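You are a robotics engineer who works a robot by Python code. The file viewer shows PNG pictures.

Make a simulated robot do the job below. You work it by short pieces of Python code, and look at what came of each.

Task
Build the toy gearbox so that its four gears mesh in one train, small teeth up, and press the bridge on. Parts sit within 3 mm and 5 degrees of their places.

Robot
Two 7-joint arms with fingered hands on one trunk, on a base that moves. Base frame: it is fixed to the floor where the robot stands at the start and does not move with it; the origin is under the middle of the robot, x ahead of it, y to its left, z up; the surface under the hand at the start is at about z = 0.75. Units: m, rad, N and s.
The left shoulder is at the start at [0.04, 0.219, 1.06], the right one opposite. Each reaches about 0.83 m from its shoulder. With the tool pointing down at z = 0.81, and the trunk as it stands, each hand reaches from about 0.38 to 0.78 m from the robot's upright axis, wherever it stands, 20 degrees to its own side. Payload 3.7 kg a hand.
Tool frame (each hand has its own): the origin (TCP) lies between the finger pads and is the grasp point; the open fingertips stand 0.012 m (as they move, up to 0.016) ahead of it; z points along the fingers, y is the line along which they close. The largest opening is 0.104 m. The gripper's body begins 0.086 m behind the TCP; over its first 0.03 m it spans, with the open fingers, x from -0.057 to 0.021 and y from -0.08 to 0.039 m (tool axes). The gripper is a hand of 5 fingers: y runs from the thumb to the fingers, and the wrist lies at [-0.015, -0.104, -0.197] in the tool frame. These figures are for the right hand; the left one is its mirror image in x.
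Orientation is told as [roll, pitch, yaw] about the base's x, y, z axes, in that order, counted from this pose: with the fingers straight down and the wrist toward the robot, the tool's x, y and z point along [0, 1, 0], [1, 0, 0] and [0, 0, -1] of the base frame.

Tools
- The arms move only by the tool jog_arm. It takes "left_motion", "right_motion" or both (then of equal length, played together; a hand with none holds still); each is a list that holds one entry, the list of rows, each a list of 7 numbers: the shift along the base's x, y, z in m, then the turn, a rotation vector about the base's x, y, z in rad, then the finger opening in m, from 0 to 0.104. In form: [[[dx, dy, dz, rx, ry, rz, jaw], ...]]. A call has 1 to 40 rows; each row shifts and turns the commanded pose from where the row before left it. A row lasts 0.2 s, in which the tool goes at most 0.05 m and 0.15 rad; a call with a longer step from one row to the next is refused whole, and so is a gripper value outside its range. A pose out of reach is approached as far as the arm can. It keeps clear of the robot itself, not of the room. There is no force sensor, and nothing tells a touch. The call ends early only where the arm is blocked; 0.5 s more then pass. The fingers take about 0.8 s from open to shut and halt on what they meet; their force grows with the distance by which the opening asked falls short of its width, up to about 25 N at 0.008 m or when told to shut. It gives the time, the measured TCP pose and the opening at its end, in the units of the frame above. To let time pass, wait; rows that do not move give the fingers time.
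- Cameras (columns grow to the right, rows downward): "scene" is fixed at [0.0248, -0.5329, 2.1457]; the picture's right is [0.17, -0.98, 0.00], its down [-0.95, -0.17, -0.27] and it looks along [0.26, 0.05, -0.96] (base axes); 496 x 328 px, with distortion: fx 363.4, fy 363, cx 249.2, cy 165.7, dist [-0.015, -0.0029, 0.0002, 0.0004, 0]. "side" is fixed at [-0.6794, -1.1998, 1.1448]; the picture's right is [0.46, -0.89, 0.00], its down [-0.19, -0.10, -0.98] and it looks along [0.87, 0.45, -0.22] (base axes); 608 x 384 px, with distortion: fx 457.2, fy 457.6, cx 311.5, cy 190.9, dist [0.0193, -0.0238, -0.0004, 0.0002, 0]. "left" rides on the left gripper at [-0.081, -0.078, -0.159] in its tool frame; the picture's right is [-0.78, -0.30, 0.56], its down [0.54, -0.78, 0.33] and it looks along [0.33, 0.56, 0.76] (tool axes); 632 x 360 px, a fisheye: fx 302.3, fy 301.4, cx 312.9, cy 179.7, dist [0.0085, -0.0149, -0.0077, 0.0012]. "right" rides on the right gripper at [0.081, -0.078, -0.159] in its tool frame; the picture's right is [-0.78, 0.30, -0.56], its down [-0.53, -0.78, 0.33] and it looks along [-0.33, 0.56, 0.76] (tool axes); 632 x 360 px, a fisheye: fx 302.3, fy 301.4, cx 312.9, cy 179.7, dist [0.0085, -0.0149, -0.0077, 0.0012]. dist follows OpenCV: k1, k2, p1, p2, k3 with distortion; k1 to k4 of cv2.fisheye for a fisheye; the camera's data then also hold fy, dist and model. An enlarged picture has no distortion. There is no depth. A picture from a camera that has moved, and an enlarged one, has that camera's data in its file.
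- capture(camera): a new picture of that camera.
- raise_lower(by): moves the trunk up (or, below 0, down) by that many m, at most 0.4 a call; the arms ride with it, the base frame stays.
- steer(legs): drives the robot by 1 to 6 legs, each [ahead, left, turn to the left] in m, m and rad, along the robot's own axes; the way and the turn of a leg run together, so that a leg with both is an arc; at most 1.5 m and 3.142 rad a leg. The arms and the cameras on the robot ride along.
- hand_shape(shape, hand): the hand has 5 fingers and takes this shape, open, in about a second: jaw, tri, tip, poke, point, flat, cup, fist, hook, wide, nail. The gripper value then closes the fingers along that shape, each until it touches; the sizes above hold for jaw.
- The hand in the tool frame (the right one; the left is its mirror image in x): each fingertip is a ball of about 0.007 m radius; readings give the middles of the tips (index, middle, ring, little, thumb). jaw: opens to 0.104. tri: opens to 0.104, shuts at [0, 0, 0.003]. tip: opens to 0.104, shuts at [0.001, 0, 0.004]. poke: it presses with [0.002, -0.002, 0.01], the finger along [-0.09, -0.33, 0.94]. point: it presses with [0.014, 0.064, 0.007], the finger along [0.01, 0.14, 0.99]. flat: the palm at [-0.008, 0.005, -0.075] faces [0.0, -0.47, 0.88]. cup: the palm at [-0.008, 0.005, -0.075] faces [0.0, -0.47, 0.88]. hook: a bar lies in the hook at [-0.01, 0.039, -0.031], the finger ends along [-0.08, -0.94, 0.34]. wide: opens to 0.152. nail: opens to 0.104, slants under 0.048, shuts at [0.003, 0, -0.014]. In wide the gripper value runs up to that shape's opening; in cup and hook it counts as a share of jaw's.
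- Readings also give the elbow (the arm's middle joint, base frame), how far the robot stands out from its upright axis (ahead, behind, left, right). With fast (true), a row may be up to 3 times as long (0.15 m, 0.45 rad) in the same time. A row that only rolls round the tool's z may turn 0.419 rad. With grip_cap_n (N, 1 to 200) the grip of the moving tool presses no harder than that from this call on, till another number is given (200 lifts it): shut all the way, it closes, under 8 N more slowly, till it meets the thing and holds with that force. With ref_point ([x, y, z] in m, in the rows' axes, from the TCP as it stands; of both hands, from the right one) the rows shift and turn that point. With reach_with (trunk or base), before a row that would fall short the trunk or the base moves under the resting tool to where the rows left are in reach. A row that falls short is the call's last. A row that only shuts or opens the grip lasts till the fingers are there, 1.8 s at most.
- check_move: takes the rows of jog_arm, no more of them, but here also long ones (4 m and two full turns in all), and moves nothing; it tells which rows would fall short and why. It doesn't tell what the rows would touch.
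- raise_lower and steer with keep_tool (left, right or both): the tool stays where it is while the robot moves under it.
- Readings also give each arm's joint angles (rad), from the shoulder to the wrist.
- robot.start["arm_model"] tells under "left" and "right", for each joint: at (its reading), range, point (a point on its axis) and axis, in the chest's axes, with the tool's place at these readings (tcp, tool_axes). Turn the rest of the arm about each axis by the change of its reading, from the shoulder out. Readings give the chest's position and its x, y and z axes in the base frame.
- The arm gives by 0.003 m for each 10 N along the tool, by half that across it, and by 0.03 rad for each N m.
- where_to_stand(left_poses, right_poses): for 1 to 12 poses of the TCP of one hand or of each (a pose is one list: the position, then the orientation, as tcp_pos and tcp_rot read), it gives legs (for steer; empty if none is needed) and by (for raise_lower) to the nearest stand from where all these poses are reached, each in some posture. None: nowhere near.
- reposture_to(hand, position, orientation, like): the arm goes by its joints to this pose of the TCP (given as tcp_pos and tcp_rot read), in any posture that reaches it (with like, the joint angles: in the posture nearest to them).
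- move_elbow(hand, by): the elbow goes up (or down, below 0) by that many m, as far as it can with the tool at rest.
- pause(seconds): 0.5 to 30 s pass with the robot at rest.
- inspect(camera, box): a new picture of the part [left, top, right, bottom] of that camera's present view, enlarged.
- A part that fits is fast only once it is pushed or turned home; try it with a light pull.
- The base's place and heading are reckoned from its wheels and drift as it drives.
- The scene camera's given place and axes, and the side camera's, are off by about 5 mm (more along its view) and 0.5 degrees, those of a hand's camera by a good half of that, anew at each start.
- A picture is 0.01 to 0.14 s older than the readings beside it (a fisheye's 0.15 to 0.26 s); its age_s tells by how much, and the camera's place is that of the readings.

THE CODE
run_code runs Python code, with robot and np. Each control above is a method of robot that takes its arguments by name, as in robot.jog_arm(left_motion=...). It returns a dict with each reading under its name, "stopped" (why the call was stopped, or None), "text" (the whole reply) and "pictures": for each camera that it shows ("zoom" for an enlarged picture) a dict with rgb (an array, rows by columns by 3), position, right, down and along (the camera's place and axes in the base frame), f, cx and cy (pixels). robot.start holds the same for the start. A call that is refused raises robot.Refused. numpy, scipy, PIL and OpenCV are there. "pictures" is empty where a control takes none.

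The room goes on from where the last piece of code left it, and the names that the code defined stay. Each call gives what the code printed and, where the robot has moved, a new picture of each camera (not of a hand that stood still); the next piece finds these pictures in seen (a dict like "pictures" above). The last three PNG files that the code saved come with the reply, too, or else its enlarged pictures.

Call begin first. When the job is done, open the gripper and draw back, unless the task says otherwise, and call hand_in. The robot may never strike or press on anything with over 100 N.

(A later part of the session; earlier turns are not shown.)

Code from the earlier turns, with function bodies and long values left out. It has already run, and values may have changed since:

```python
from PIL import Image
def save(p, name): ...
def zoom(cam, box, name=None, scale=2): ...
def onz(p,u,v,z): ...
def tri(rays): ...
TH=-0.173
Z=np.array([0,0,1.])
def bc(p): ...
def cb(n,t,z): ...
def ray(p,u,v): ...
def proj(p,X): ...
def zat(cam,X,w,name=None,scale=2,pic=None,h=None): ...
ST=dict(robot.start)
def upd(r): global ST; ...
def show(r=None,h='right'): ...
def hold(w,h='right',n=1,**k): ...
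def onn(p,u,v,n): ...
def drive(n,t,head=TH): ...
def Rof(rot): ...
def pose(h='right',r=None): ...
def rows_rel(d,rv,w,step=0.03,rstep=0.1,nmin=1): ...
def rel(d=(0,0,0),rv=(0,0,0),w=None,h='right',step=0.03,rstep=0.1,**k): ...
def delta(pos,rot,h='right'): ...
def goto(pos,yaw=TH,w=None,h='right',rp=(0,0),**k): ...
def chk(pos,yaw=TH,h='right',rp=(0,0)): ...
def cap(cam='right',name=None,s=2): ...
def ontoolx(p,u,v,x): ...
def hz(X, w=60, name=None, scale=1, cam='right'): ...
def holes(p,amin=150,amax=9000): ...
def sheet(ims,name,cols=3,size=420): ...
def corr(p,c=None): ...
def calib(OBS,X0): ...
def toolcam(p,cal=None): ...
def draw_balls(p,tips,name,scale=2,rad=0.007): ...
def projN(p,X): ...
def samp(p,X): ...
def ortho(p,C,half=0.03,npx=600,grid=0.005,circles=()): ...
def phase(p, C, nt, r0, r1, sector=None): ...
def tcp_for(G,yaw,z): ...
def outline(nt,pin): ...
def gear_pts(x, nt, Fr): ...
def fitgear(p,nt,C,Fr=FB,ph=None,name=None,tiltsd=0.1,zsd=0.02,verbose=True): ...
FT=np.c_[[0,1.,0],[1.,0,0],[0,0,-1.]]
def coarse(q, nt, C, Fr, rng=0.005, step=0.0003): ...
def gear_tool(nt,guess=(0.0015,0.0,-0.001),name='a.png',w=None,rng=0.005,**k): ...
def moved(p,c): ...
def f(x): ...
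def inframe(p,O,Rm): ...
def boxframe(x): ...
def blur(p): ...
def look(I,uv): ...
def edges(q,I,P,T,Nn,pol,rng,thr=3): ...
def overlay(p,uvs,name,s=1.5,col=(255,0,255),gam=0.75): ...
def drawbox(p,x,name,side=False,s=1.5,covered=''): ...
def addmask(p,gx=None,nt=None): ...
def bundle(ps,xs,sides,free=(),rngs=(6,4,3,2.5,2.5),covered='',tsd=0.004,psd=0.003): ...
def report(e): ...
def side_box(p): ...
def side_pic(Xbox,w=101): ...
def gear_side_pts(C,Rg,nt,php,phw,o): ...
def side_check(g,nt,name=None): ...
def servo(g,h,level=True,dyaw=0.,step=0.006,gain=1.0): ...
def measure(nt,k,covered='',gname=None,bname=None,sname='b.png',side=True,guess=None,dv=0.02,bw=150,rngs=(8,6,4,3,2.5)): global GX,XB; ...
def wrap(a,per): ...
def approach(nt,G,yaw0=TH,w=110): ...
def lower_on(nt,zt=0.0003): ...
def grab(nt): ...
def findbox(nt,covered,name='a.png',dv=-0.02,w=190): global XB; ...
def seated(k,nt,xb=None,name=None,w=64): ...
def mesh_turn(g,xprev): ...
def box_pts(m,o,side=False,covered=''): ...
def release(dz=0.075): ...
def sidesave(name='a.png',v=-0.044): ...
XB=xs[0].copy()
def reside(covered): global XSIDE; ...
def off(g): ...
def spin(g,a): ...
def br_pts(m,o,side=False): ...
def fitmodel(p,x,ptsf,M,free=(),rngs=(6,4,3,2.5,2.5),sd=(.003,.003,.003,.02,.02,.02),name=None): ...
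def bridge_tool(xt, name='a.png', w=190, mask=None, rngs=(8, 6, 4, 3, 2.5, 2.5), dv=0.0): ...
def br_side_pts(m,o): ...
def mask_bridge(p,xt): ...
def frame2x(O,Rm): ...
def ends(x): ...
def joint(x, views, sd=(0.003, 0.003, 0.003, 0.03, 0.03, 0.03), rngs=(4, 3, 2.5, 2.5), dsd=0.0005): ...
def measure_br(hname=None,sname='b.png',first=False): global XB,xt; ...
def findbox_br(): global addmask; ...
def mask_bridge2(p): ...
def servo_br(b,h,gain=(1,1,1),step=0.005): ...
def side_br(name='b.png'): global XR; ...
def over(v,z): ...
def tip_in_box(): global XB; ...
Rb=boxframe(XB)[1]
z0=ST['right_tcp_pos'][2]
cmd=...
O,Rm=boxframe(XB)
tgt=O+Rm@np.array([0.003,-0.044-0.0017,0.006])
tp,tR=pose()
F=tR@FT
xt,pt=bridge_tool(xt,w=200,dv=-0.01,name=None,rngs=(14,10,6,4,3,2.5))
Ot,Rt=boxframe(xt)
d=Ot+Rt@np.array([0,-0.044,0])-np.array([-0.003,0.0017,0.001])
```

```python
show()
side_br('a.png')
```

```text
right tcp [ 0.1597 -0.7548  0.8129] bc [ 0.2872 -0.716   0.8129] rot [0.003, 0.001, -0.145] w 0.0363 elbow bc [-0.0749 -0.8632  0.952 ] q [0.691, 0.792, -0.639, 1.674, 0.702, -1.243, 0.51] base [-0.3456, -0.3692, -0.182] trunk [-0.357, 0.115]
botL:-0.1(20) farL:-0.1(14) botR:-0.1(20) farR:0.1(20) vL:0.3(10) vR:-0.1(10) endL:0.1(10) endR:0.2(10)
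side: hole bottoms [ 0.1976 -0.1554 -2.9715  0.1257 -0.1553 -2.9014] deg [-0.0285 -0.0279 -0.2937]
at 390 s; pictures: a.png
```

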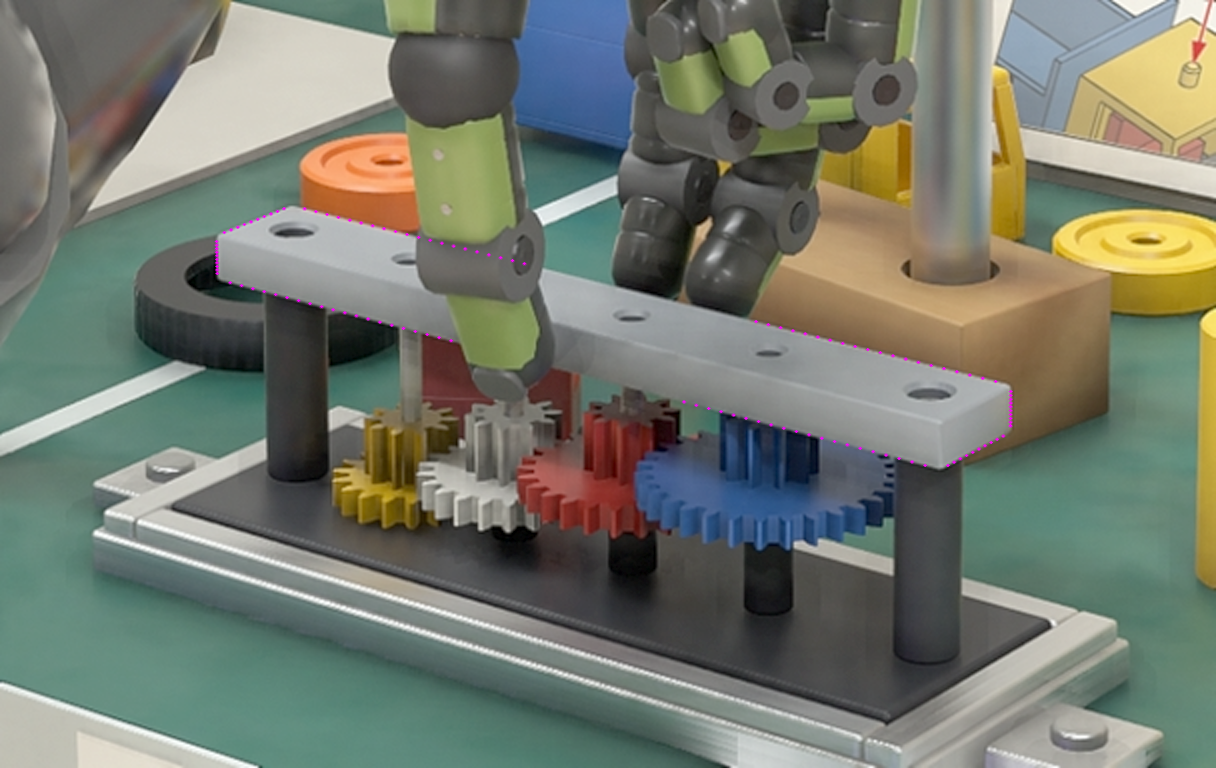

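```python
p0=side_pic(np.array([0,-0.044,-0.015]))
rel(w=0.026,grip_cap_n=3); rel(w=0.0,grip_cap_n=3); hold(0.0,n=2); show()
p1=side_br('a.png')
rel([0,0,0.0015],step=0.0005); hold(0.0,n=2); show()
p2=side_br('b.png')
```

```text
right tcp [ 0.1597 -0.7547  0.8131] bc [ 0.2872 -0.7159  0.8131] rot [0.003, 0.001, -0.145] w 0.0186 elbow bc [-0.0749 -0.8632  0.952 ] q [0.693, 0.792, -0.639, 1.674, 0.702, -1.243, 0.51] base [-0.3456, -0.3692, -0.182] trunk [-0.357, 0.115]
botL:-0.1(20) farL:-0.1(13) botR:-0.1(20) farR:0.1(20) vL:0.3(10) vR:0.1(10) endL:0.1(10) endR:0.1(10)
side: hole bottoms [ 0.1648 -0.0417 -2.9502 -0.0857 -0.0414 -2.9244] deg [-0.0997 -0.0103 -0.2464]
right tcp [ 0.1587 -0.7544  0.8157] bc [ 0.2862 -0.7158  0.8157] rot [0.003, 0.001, -0.145] w 0.0186 elbow bc [-0.0741 -0.8639  0.955 ] q [0.693, 0.796, -0.637, 1.677, 0.705, -1.246, 0.508] base [-0.3456, -0.3692, -0.182] trunk [-0.357, 0.115]
botL:0.1(20) farL:-0.1(13) botR:-0.1(20) farR:0.1(20) vL:1.1(10) vR:-0.1(10) endL:0.3(10) endR:0.1(10)
side: hole bottoms [ 0.435  -0.3168 -0.6764  0.4318 -0.2965 -3.0927] deg [-0.0062  0.962  -0.2968]
at 394 s; pictures: scene, right, side, a.png, b.png
```

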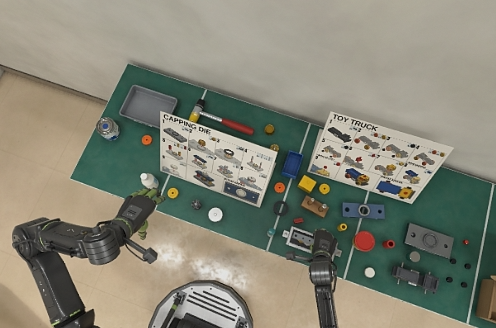

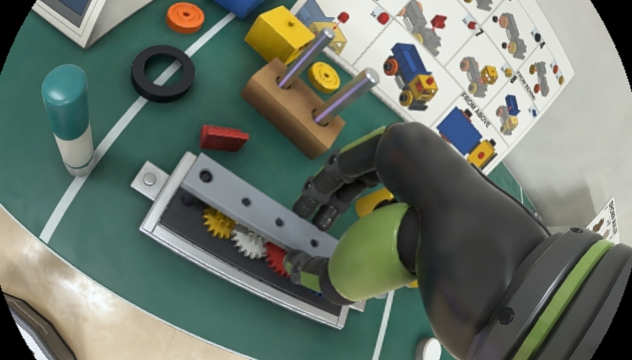

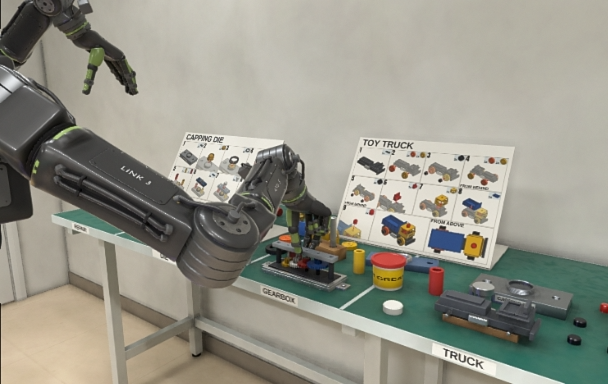

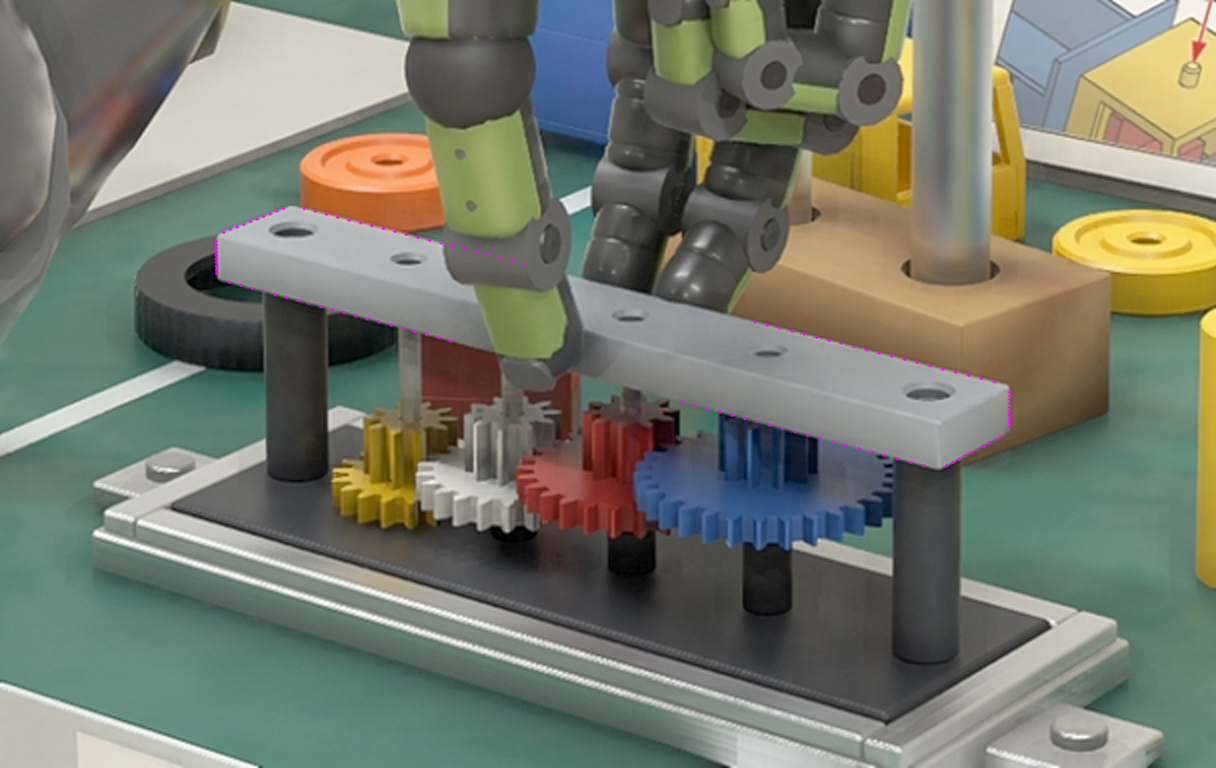

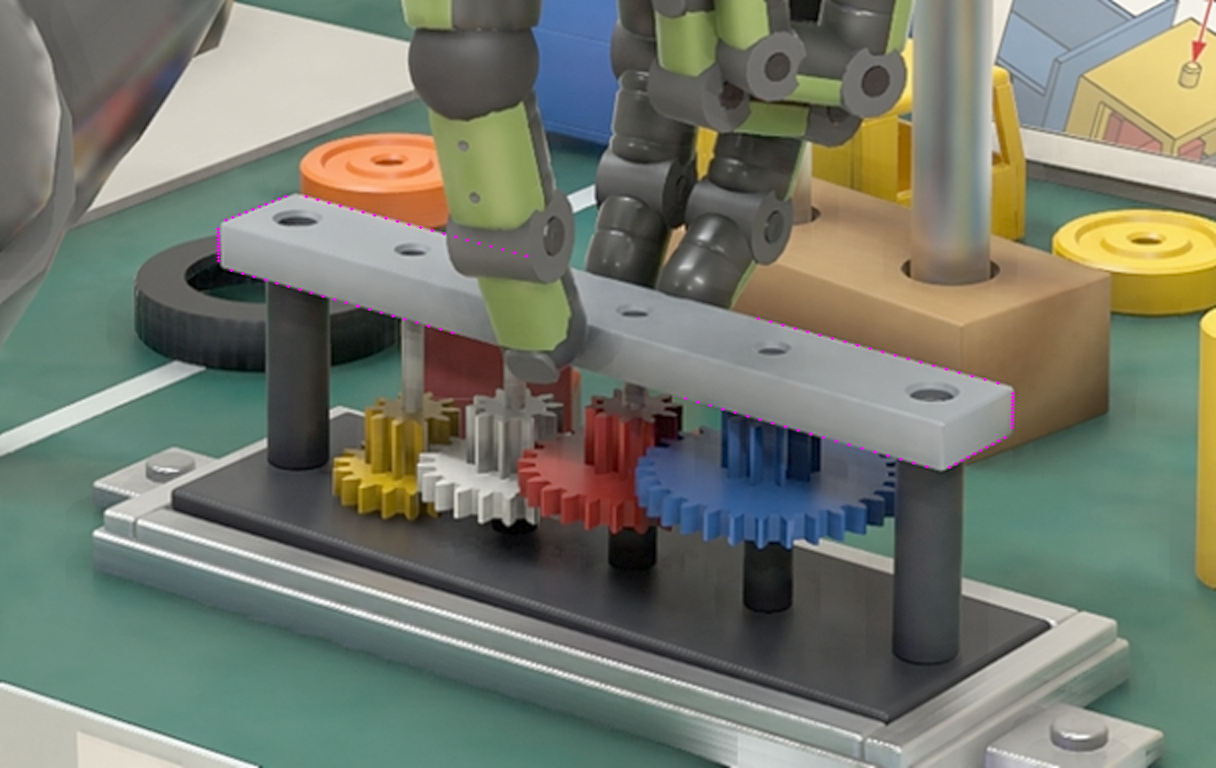

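```python
rel([0,0,-0.0015],step=0.0005); hold(0.0,n=2); show()
p=side_br('a.png')
```

```text
right tcp [ 0.1583 -0.754   0.8129] bc [ 0.2857 -0.7155  0.8129] rot [0.003, 0.001, -0.145] w 0.0186 elbow bc [-0.0762 -0.8616  0.9494] q [0.693, 0.794, -0.637, 1.674, 0.703, -1.243, 0.508] base [-0.3456, -0.3692, -0.182] trunk [-0.357, 0.115]
botL:0.1(20) farL:-0.1(14) botR:0.1(20) farR:0.1(20) vL:0.5(10) vR:-0.1(10) endL:0.1(10) endR:0.1(10)
side: hole bottoms [ 0.3473 -0.3485 -2.408   0.3371 -0.3475 -2.9312] deg [-0.0047  0.2083 -0.1728]
at 395 s; pictures: scene, side, a.png
```

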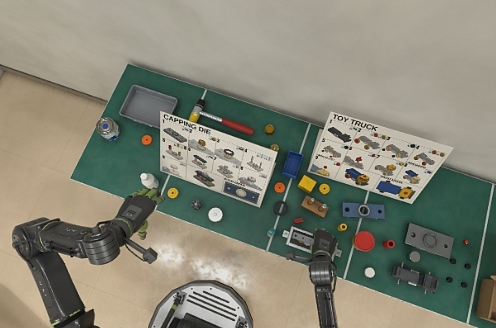

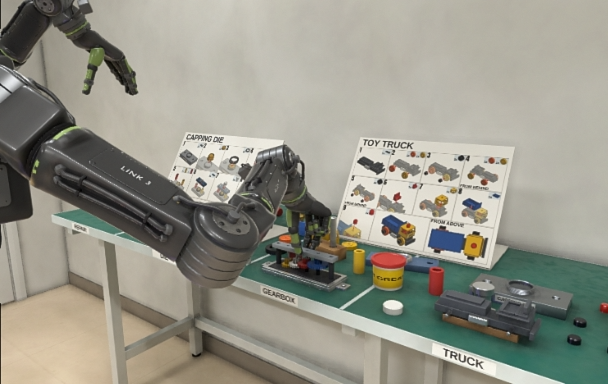

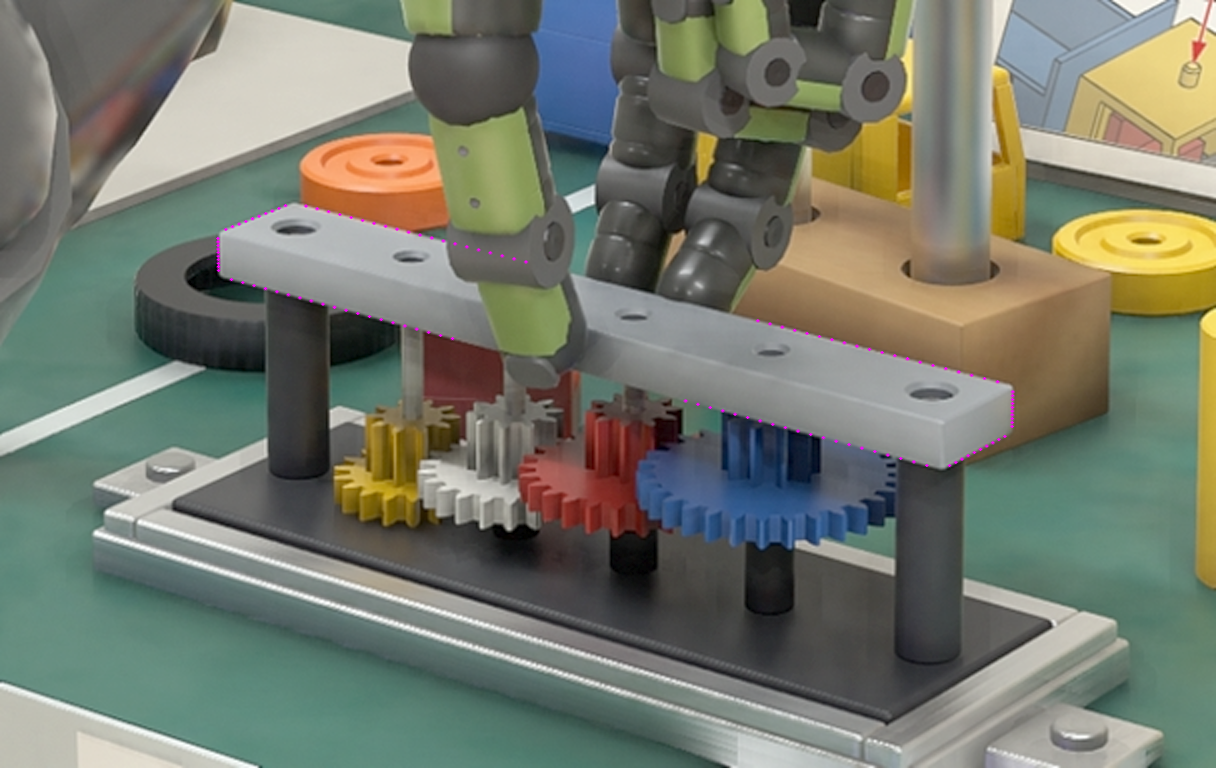

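```python
rel([0,0,-0.0006],step=0.0003); hold(0.0,n=1)
rel(w=0.036,grip_cap_n=3); hold(0.036,n=2); show()
side_br(None)
o,R=boxframe(XB)
tp,_=pose('right'); print('tcp in box',R.T@(tp-o))
tgt=np.array([0.1592,-0.7546,0.8132])+R@np.array([0,-0.028,0])
tgt[2]=0.8132
goto(tgt,-0.145,step=0.007); hold(0.036,n=1); show()
tp,_=pose('right'); print('tcp in box',R.T@(tp-o))
p=side_br('a.png')
```

```text
right tcp [ 0.1591 -0.7545  0.8146] bc [ 0.2866 -0.7159  0.8146] rot [0.003, 0.001, -0.145] w 0.0348 elbow bc [-0.0756 -0.8627  0.9557] q [0.691, 0.794, -0.637, 1.674, 0.703, -1.243, 0.508] base [-0.3456, -0.3692, -0.182] trunk [-0.357, 0.115]
botL:0.1(20) farL:-0.1(13) botR:-0.0(20) farR:0.1(20) vL:0.2(10) vR:-0.1(10) endL:0.1(10) endR:0.1(10)
side: hole bottoms [ 0.2063 -0.2035 -3.0275  0.2061 -0.2035 -2.9578] deg [ 0.0001 -0.0278 -0.2668]
tcp in box [ 0.0041 -0.0466  0.0052]
right tcp [ 0.1552 -0.7827  0.8132] bc [ 0.2876 -0.7443  0.8132] rot [0.003, 0.001, -0.145] w 0.0348 elbow bc [-0.0829 -0.8721  0.9574] q [0.677, 0.838, -0.611, 1.634, 0.756, -1.196, 0.445] base [-0.3456, -0.3692, -0.182] trunk [-0.357, 0.115]
tcp in box [ 0.0042 -0.0751  0.0038]
botL:0.1(20) farL:0.1(20) botR:-0.1(19) farR:0.1(20) vL:0.1(10) vR:-0.1(10) endL:0.1(10) endR:0.1(10)
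side: hole bottoms [ 0.2075 -0.1987 -3.0282  0.2193 -0.1987 -2.9744] deg [ 0.0048 -0.0214 -0.3234]
at 400 s; pictures: scene, right, side, a.png
```

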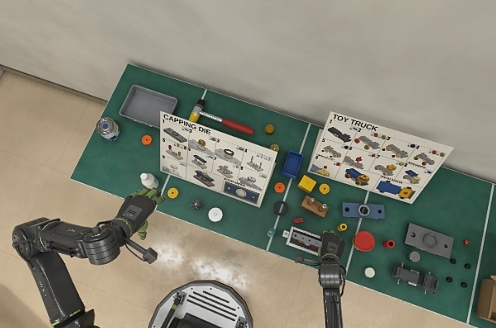

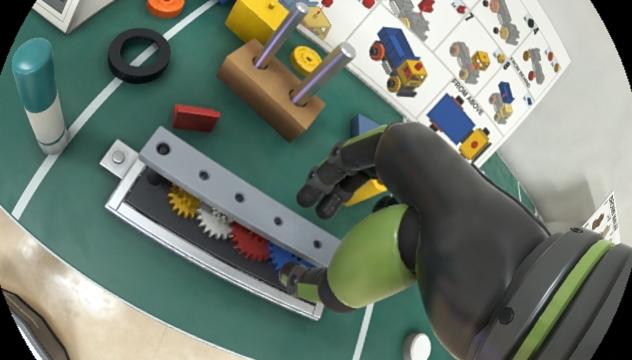

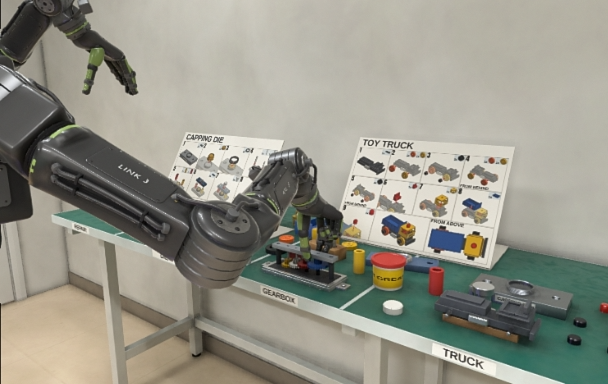

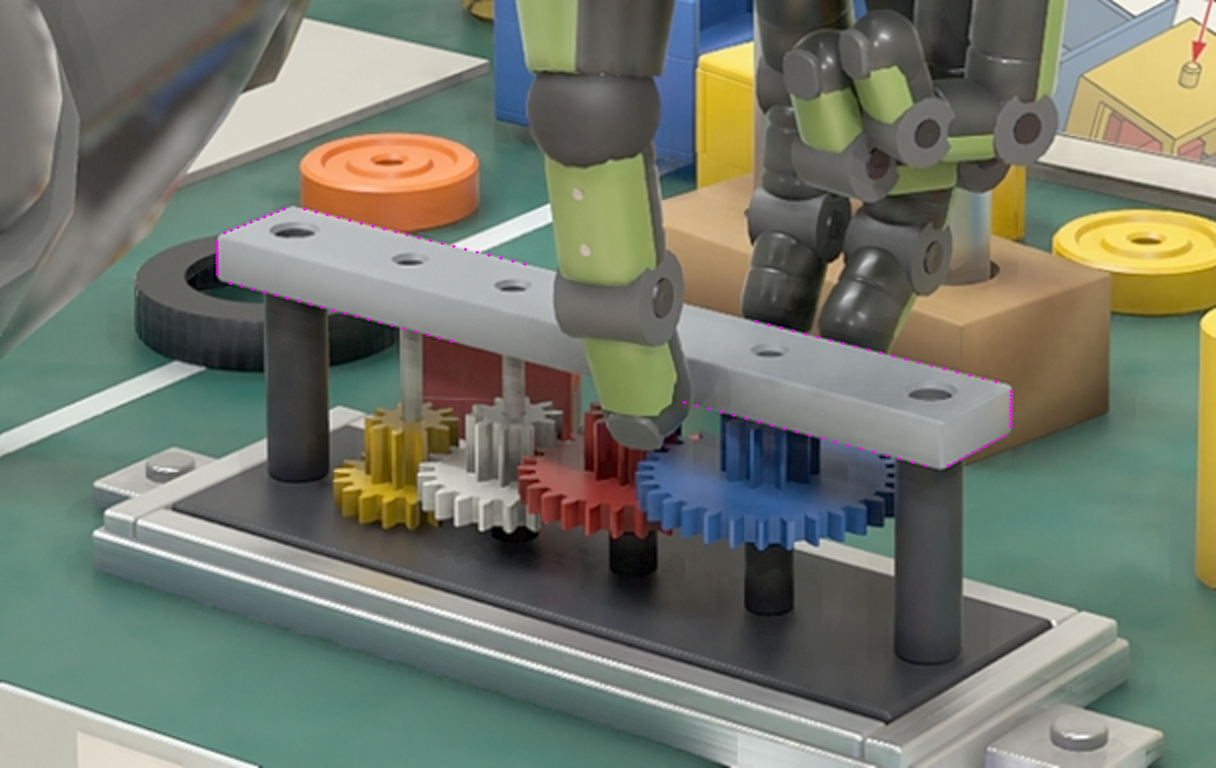

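```python
rel(w=0.026,grip_cap_n=3); rel(w=0.0,grip_cap_n=3); hold(0.0,n=2); show()
p1=side_br('a.png')
rel([0,0,0.0018],step=0.0005); hold(0.0,n=2); show()
p2=side_br('b.png')
```

```text
right tcp [ 0.1552 -0.7827  0.8133] bc [ 0.2876 -0.7443  0.8133] rot [0.003, 0.001, -0.145] w 0.0187 elbow bc [-0.0829 -0.8721  0.9574] q [0.677, 0.838, -0.611, 1.634, 0.756, -1.196, 0.445] base [-0.3456, -0.3692, -0.182] trunk [-0.357, 0.115]
botL:0.1(20) farL:-0.1(20) botR:-0.1(19) farR:0.1(20) vL:0.1(10) vR:-0.1(10) endL:-0.1(10) endR:0.1(10)
side: hole bottoms [ 0.1489 -0.131  -3.0755  0.1557 -0.131  -3.063 ] deg [ 0.0027 -0.005  -0.2747]
right tcp [ 0.1557 -0.7826  0.8139] bc [ 0.2881 -0.7441  0.8139] rot [0.003, 0.001, -0.145] w 0.0183 elbow bc [-0.0829 -0.8721  0.9574] q [0.679, 0.838, -0.609, 1.637, 0.757, -1.201, 0.447] base [-0.3456, -0.3692, -0.182] trunk [-0.357, 0.115]
botL:-0.1(20) farL:-0.1(19) botR:-0.1(19) farR:0.1(20) vL:0.1(10) vR:0.0(10) endL:-0.1(10) endR:0.2(10)
side: hole bottoms [ 0.0058 -0.022  -2.8305 -0.1138 -0.0109 -1.0505] deg [-0.0448 -0.7086 -0.2238]
at 405 s; pictures: scene, right, side, a.png, b.png
```

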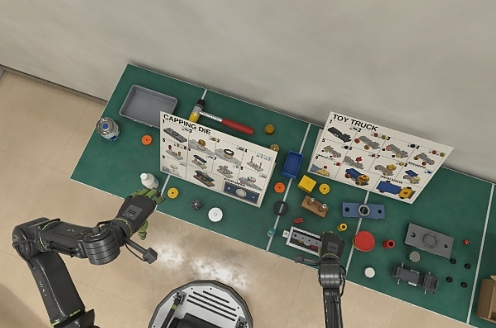

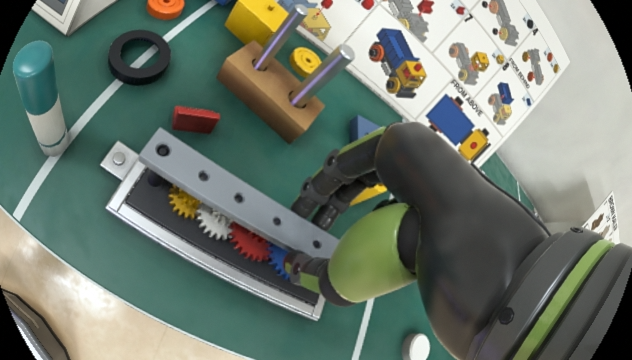

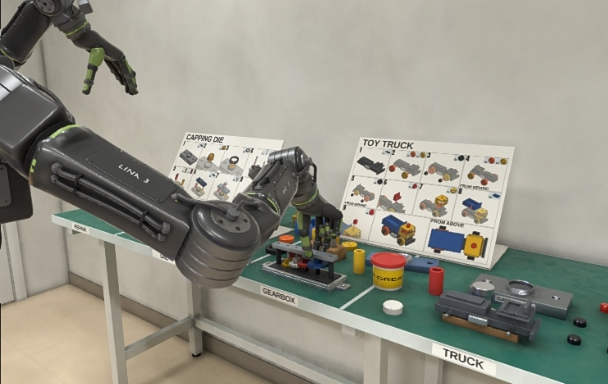

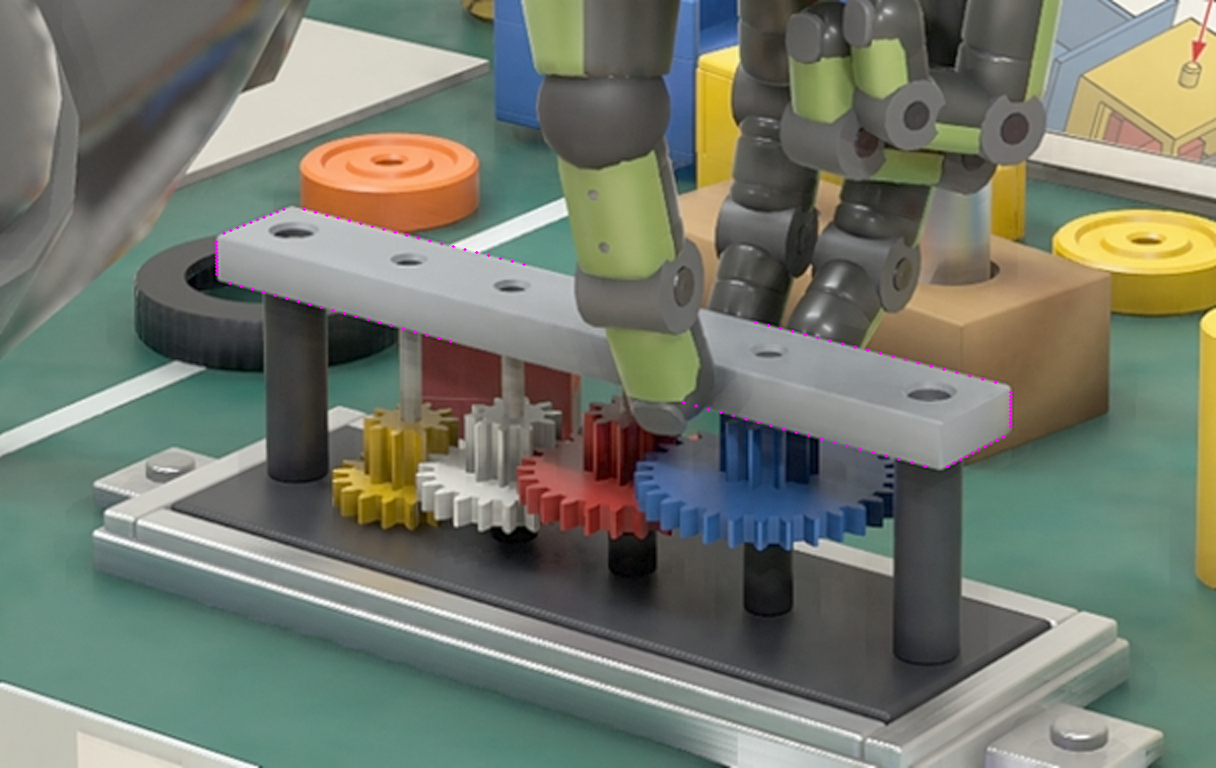

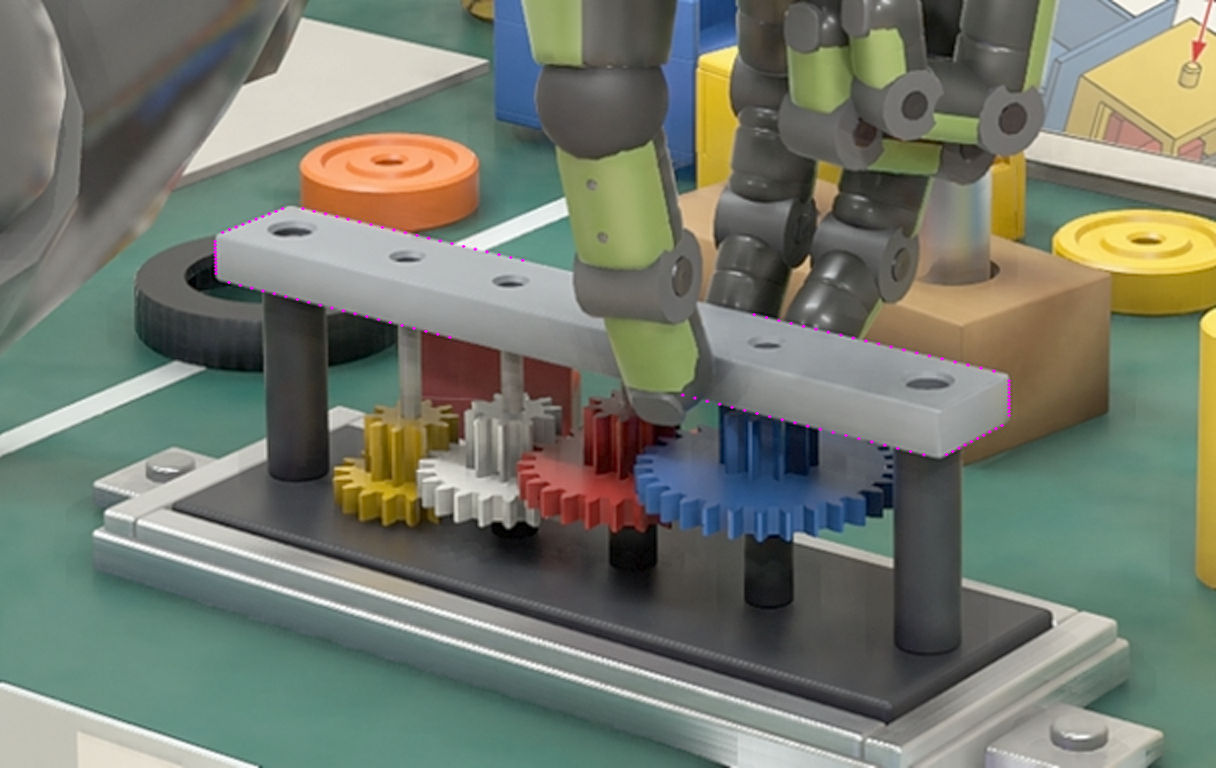

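```python
rel([0,0,-0.0022],step=0.0005); hold(0.0,n=2); show(); side_br(None)
rel(w=0.040,grip_cap_n=3); hold(0.040,n=2); show(); side_br(None)
rel([0,0,0.02],step=0.005); rel([0,0,0.07],step=0.02); show()
p=side_br('a.png')
```

```text
right tcp [ 0.1557 -0.7822  0.8125] bc [ 0.288  -0.7437  0.8125] rot [0.003, 0.001, -0.145] w 0.019 elbow bc [-0.0829 -0.8721  0.9574] q [0.677, 0.838, -0.611, 1.635, 0.756, -1.197, 0.447] base [-0.3456, -0.3692, -0.182] trunk [-0.357, 0.115]
botL:0.1(20) farL:-0.1(19) botR:-0.1(19) farR:0.1(20) vL:0.4(10) vR:0.3(10) endL:0.1(10) endR:0.3(10)
side: hole bottoms [ 0.1358  0.0702 -2.9919 -0.3041  0.0709 -2.9916] deg [-0.1751 -0.0001 -0.2332]
right tcp [ 0.1556 -0.7821  0.8125] bc [ 0.2879 -0.7436  0.8125] rot [0.003, 0.001, -0.145] w 0.0397 elbow bc [-0.0829 -0.8721  0.9574] q [0.677, 0.838, -0.611, 1.635, 0.756, -1.197, 0.447] base [-0.3456, -0.3692, -0.182] trunk [-0.357, 0.115]
botL:-0.1(20) farL:-0.1(19) botR:-0.1(20) farR:0.1(20) vL:0.5(10) vR:0.3(10) endL:0.1(10) endR:0.3(10)
side: hole bottoms [ 0.1227  0.1127 -3.0082 -0.3364  0.1134 -3.0293] deg [-0.1828  0.0084 -0.3076]
right tcp [ 0.156  -0.7829  0.903 ] bc [ 0.2884 -0.7444  0.903 ] rot [0.003, 0.001, -0.145] w 0.0397 elbow bc [-0.0634 -0.8741  0.9879] q [0.84, 0.857, -0.567, 1.7, 0.848, -1.41, 0.44] base [-0.3456, -0.3692, -0.182] trunk [-0.357, 0.115]
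botL:-0.1(20) farL:-0.1(20) botR:-0.1(20) farR:0.1(20) vL:0.4(10) vR:0.3(10) endL:0.1(10) endR:0.3(10)
side: hole bottoms [ 0.1271  0.1073 -3.0255 -0.3359  0.1081 -3.0318] deg [-0.1843  0.0025 -0.3033]
at 411 s; pictures: scene, right, side, a.png
```

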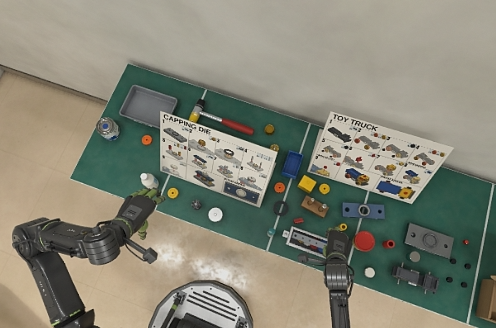

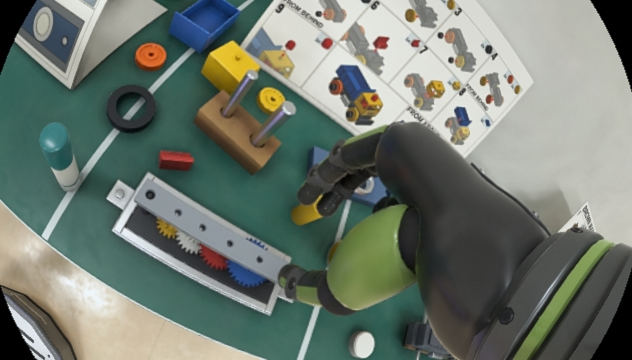

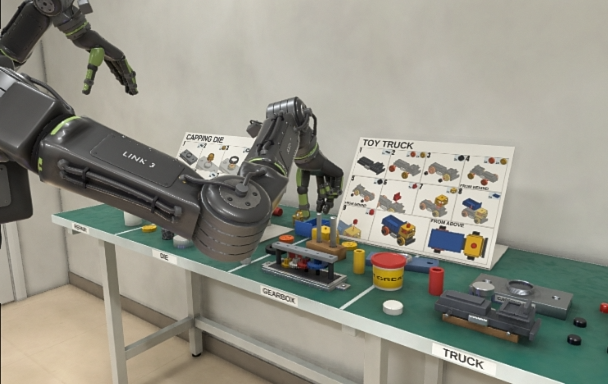

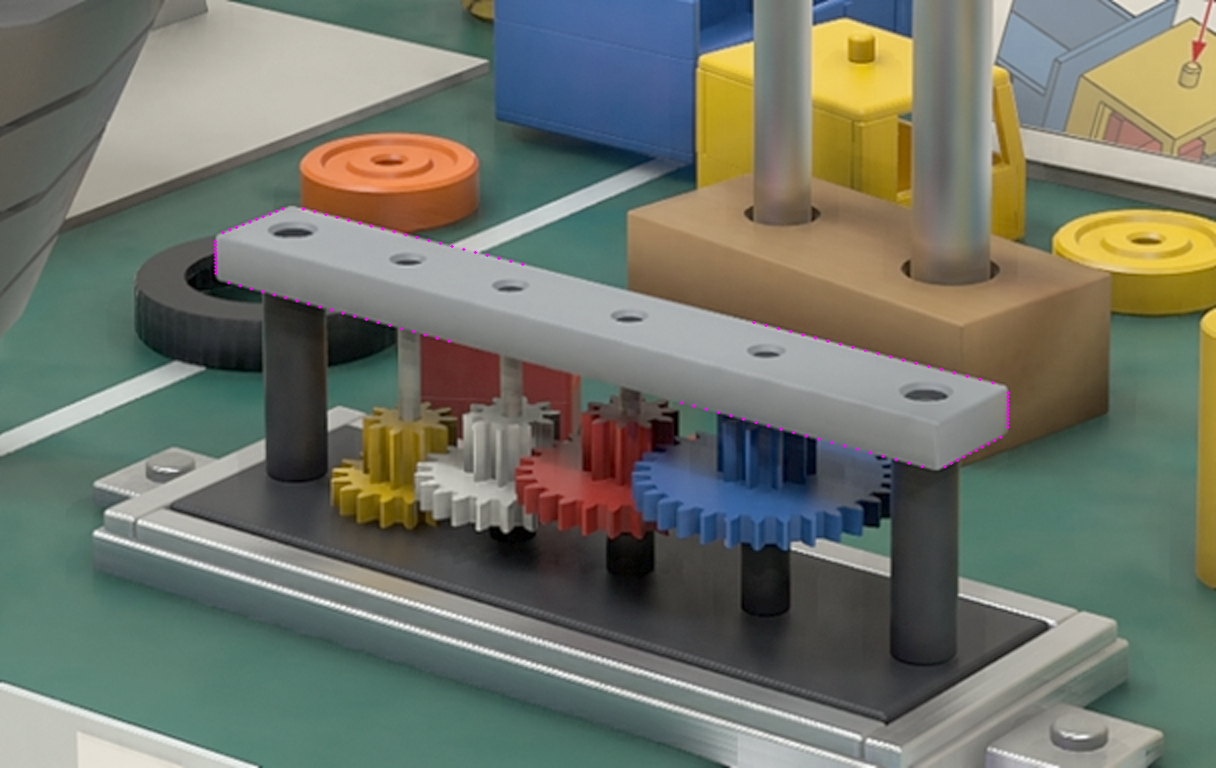

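```python
rel([0,0,0.06],step=0.03,w=0.07)
goto(cb(0.22,-0.73,1.0),TH,w=0.104,grip_cap_n=200); hold(0.104,n=2); show()
p=sidesave('a.png')
s=robot.capture(camera='scene')['pictures']['scene']['rgb']
s0=robot.start['pictures']['scene']['rgb']
im=np.vstack([s0[50:328,60:496],s[50:328,60:496]])
Image.fromarray(im).resize((im.shape[1]*5//2,im.shape[0]*5//2),Image.LANCZOS).save('b.png')
d=robot.capture(camera='side')['pictures']['side']['rgb']
d0=robot.start['pictures']['side']['rgb']
im=np.vstack([d0[120:384,40:608],d[120:384,40:608]])
Image.fromarray(im).resize((im.shape[1]*2,im.shape[0]*2),Image.LANCZOS).save('c.png')
```

```text
right tcp [ 0.0918 -0.7543  1.0011] bc [ 0.2203 -0.7272  1.0011] rot [0.001, -0.001, -0.167] w 0.0992 elbow bc [-0.0678 -0.896   1.0275] q [0.969, 0.951, -0.49, 1.976, 1.0, -1.703, 0.609] base [-0.3456, -0.3692, -0.182] trunk [-0.357, 0.115]
at 413 s; pictures: scene, right, side, a.png, b.png, c.png
```

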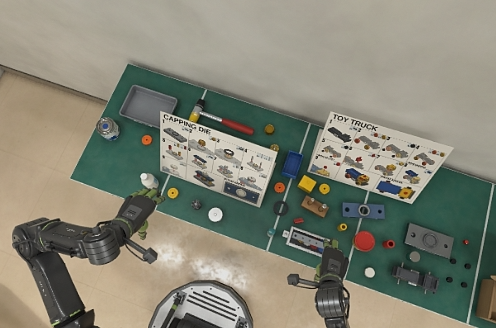

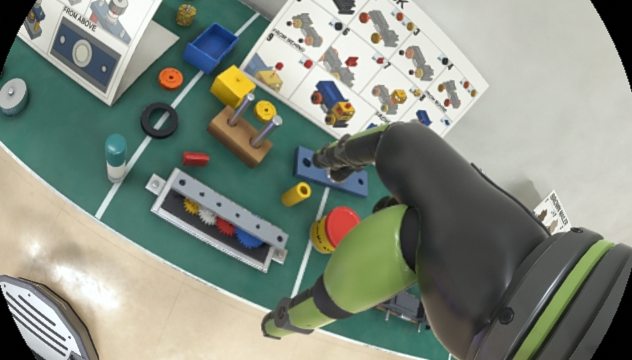

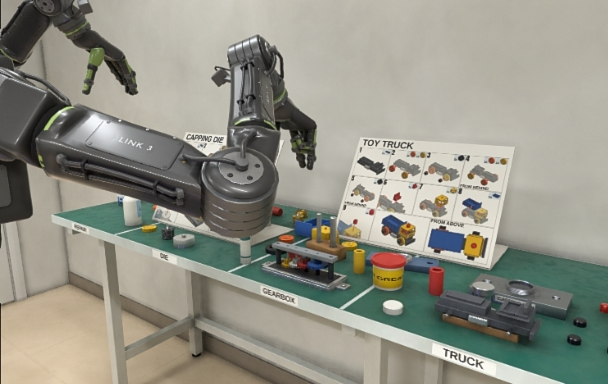

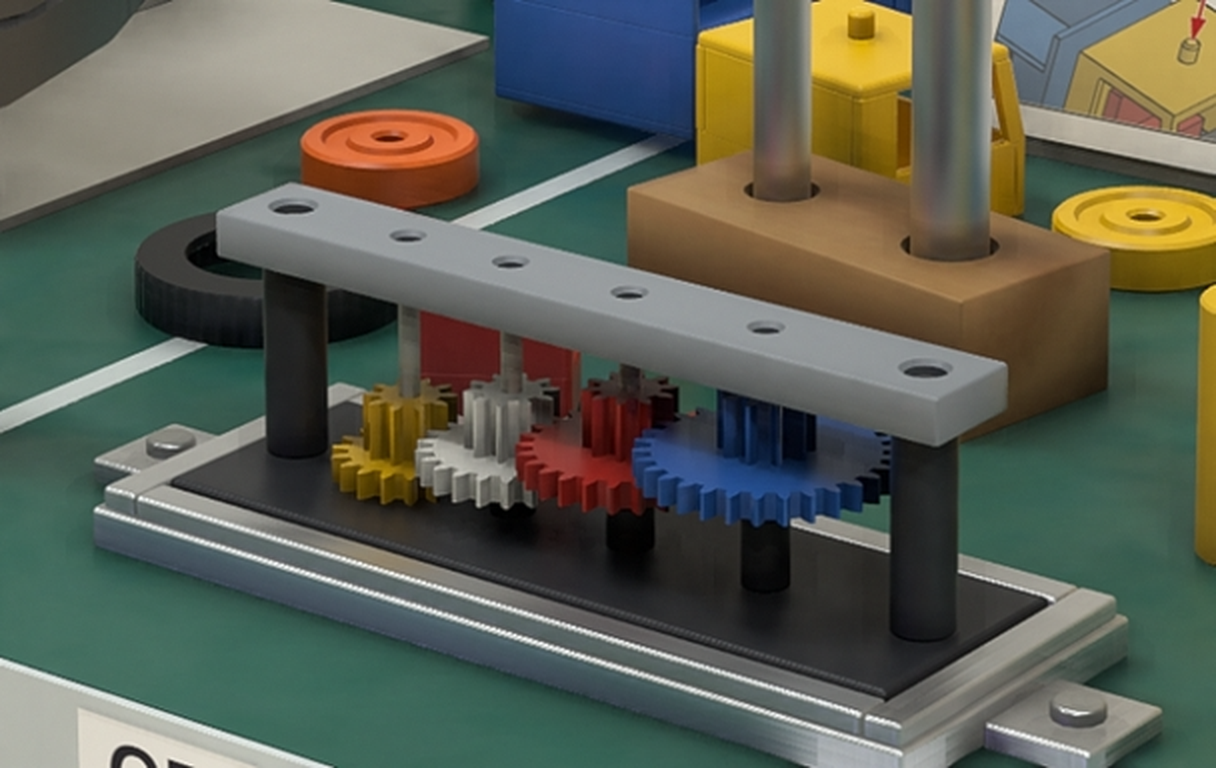

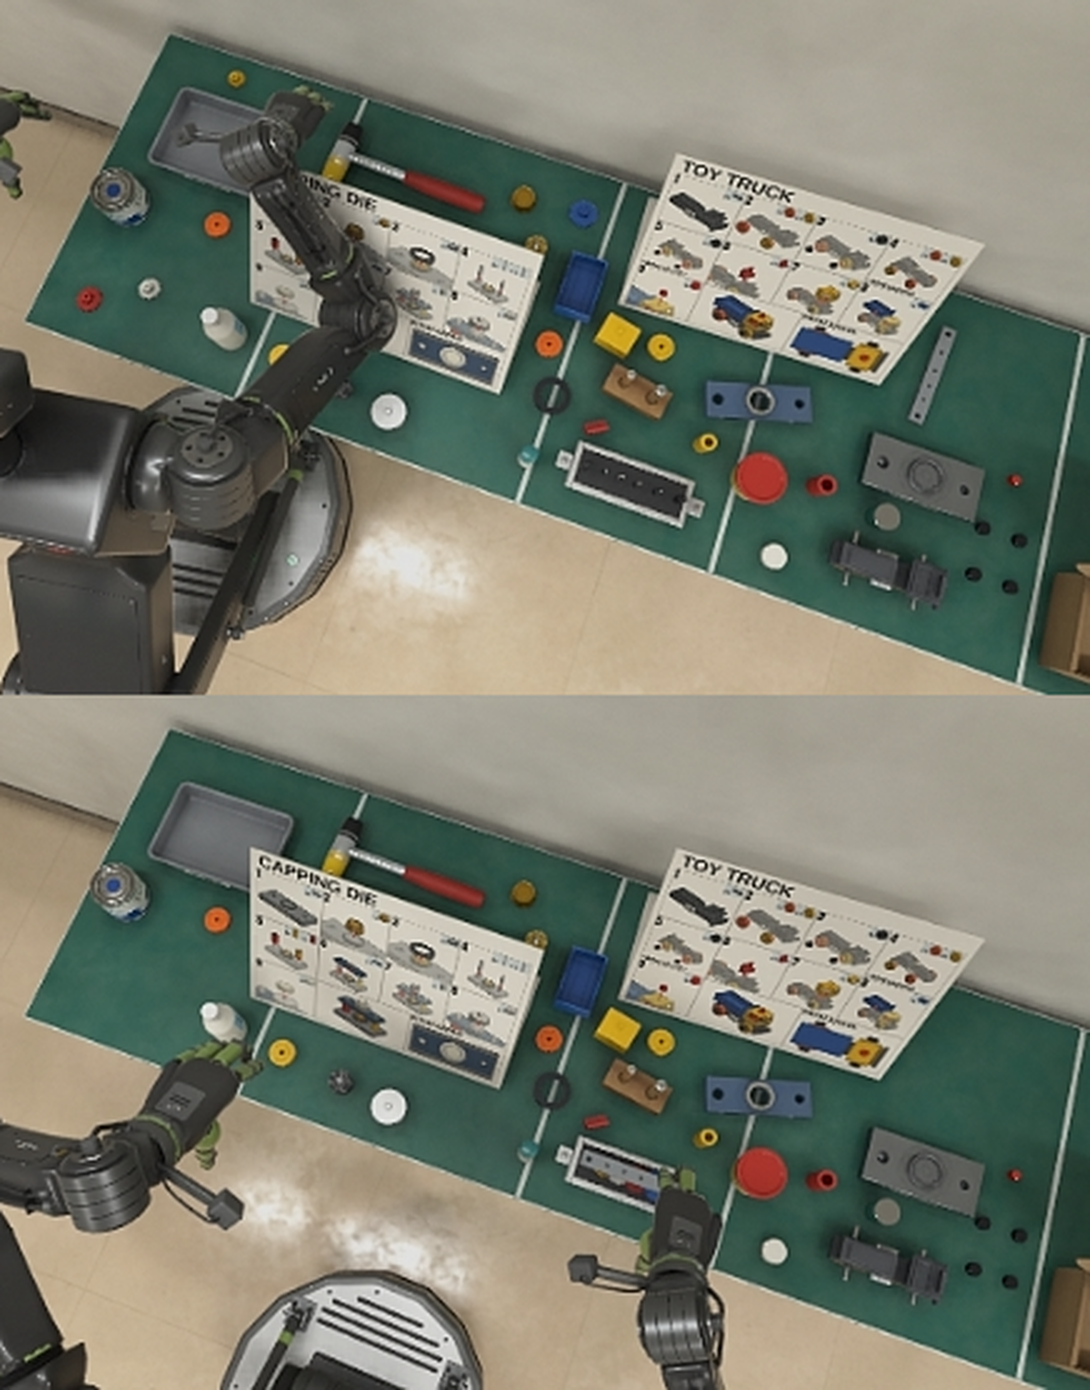

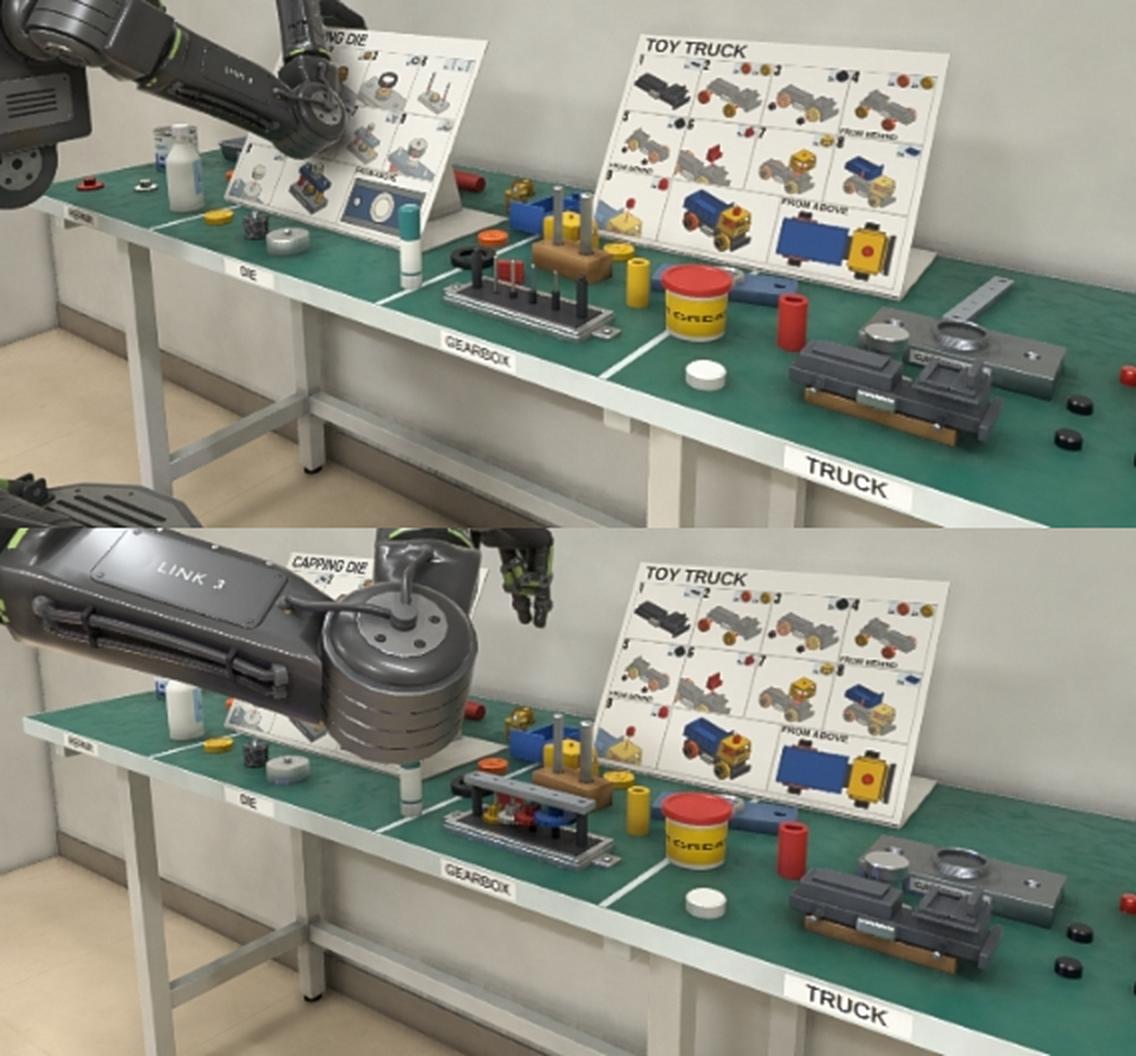

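Request:
hand_in()

```text
Handed in.
```

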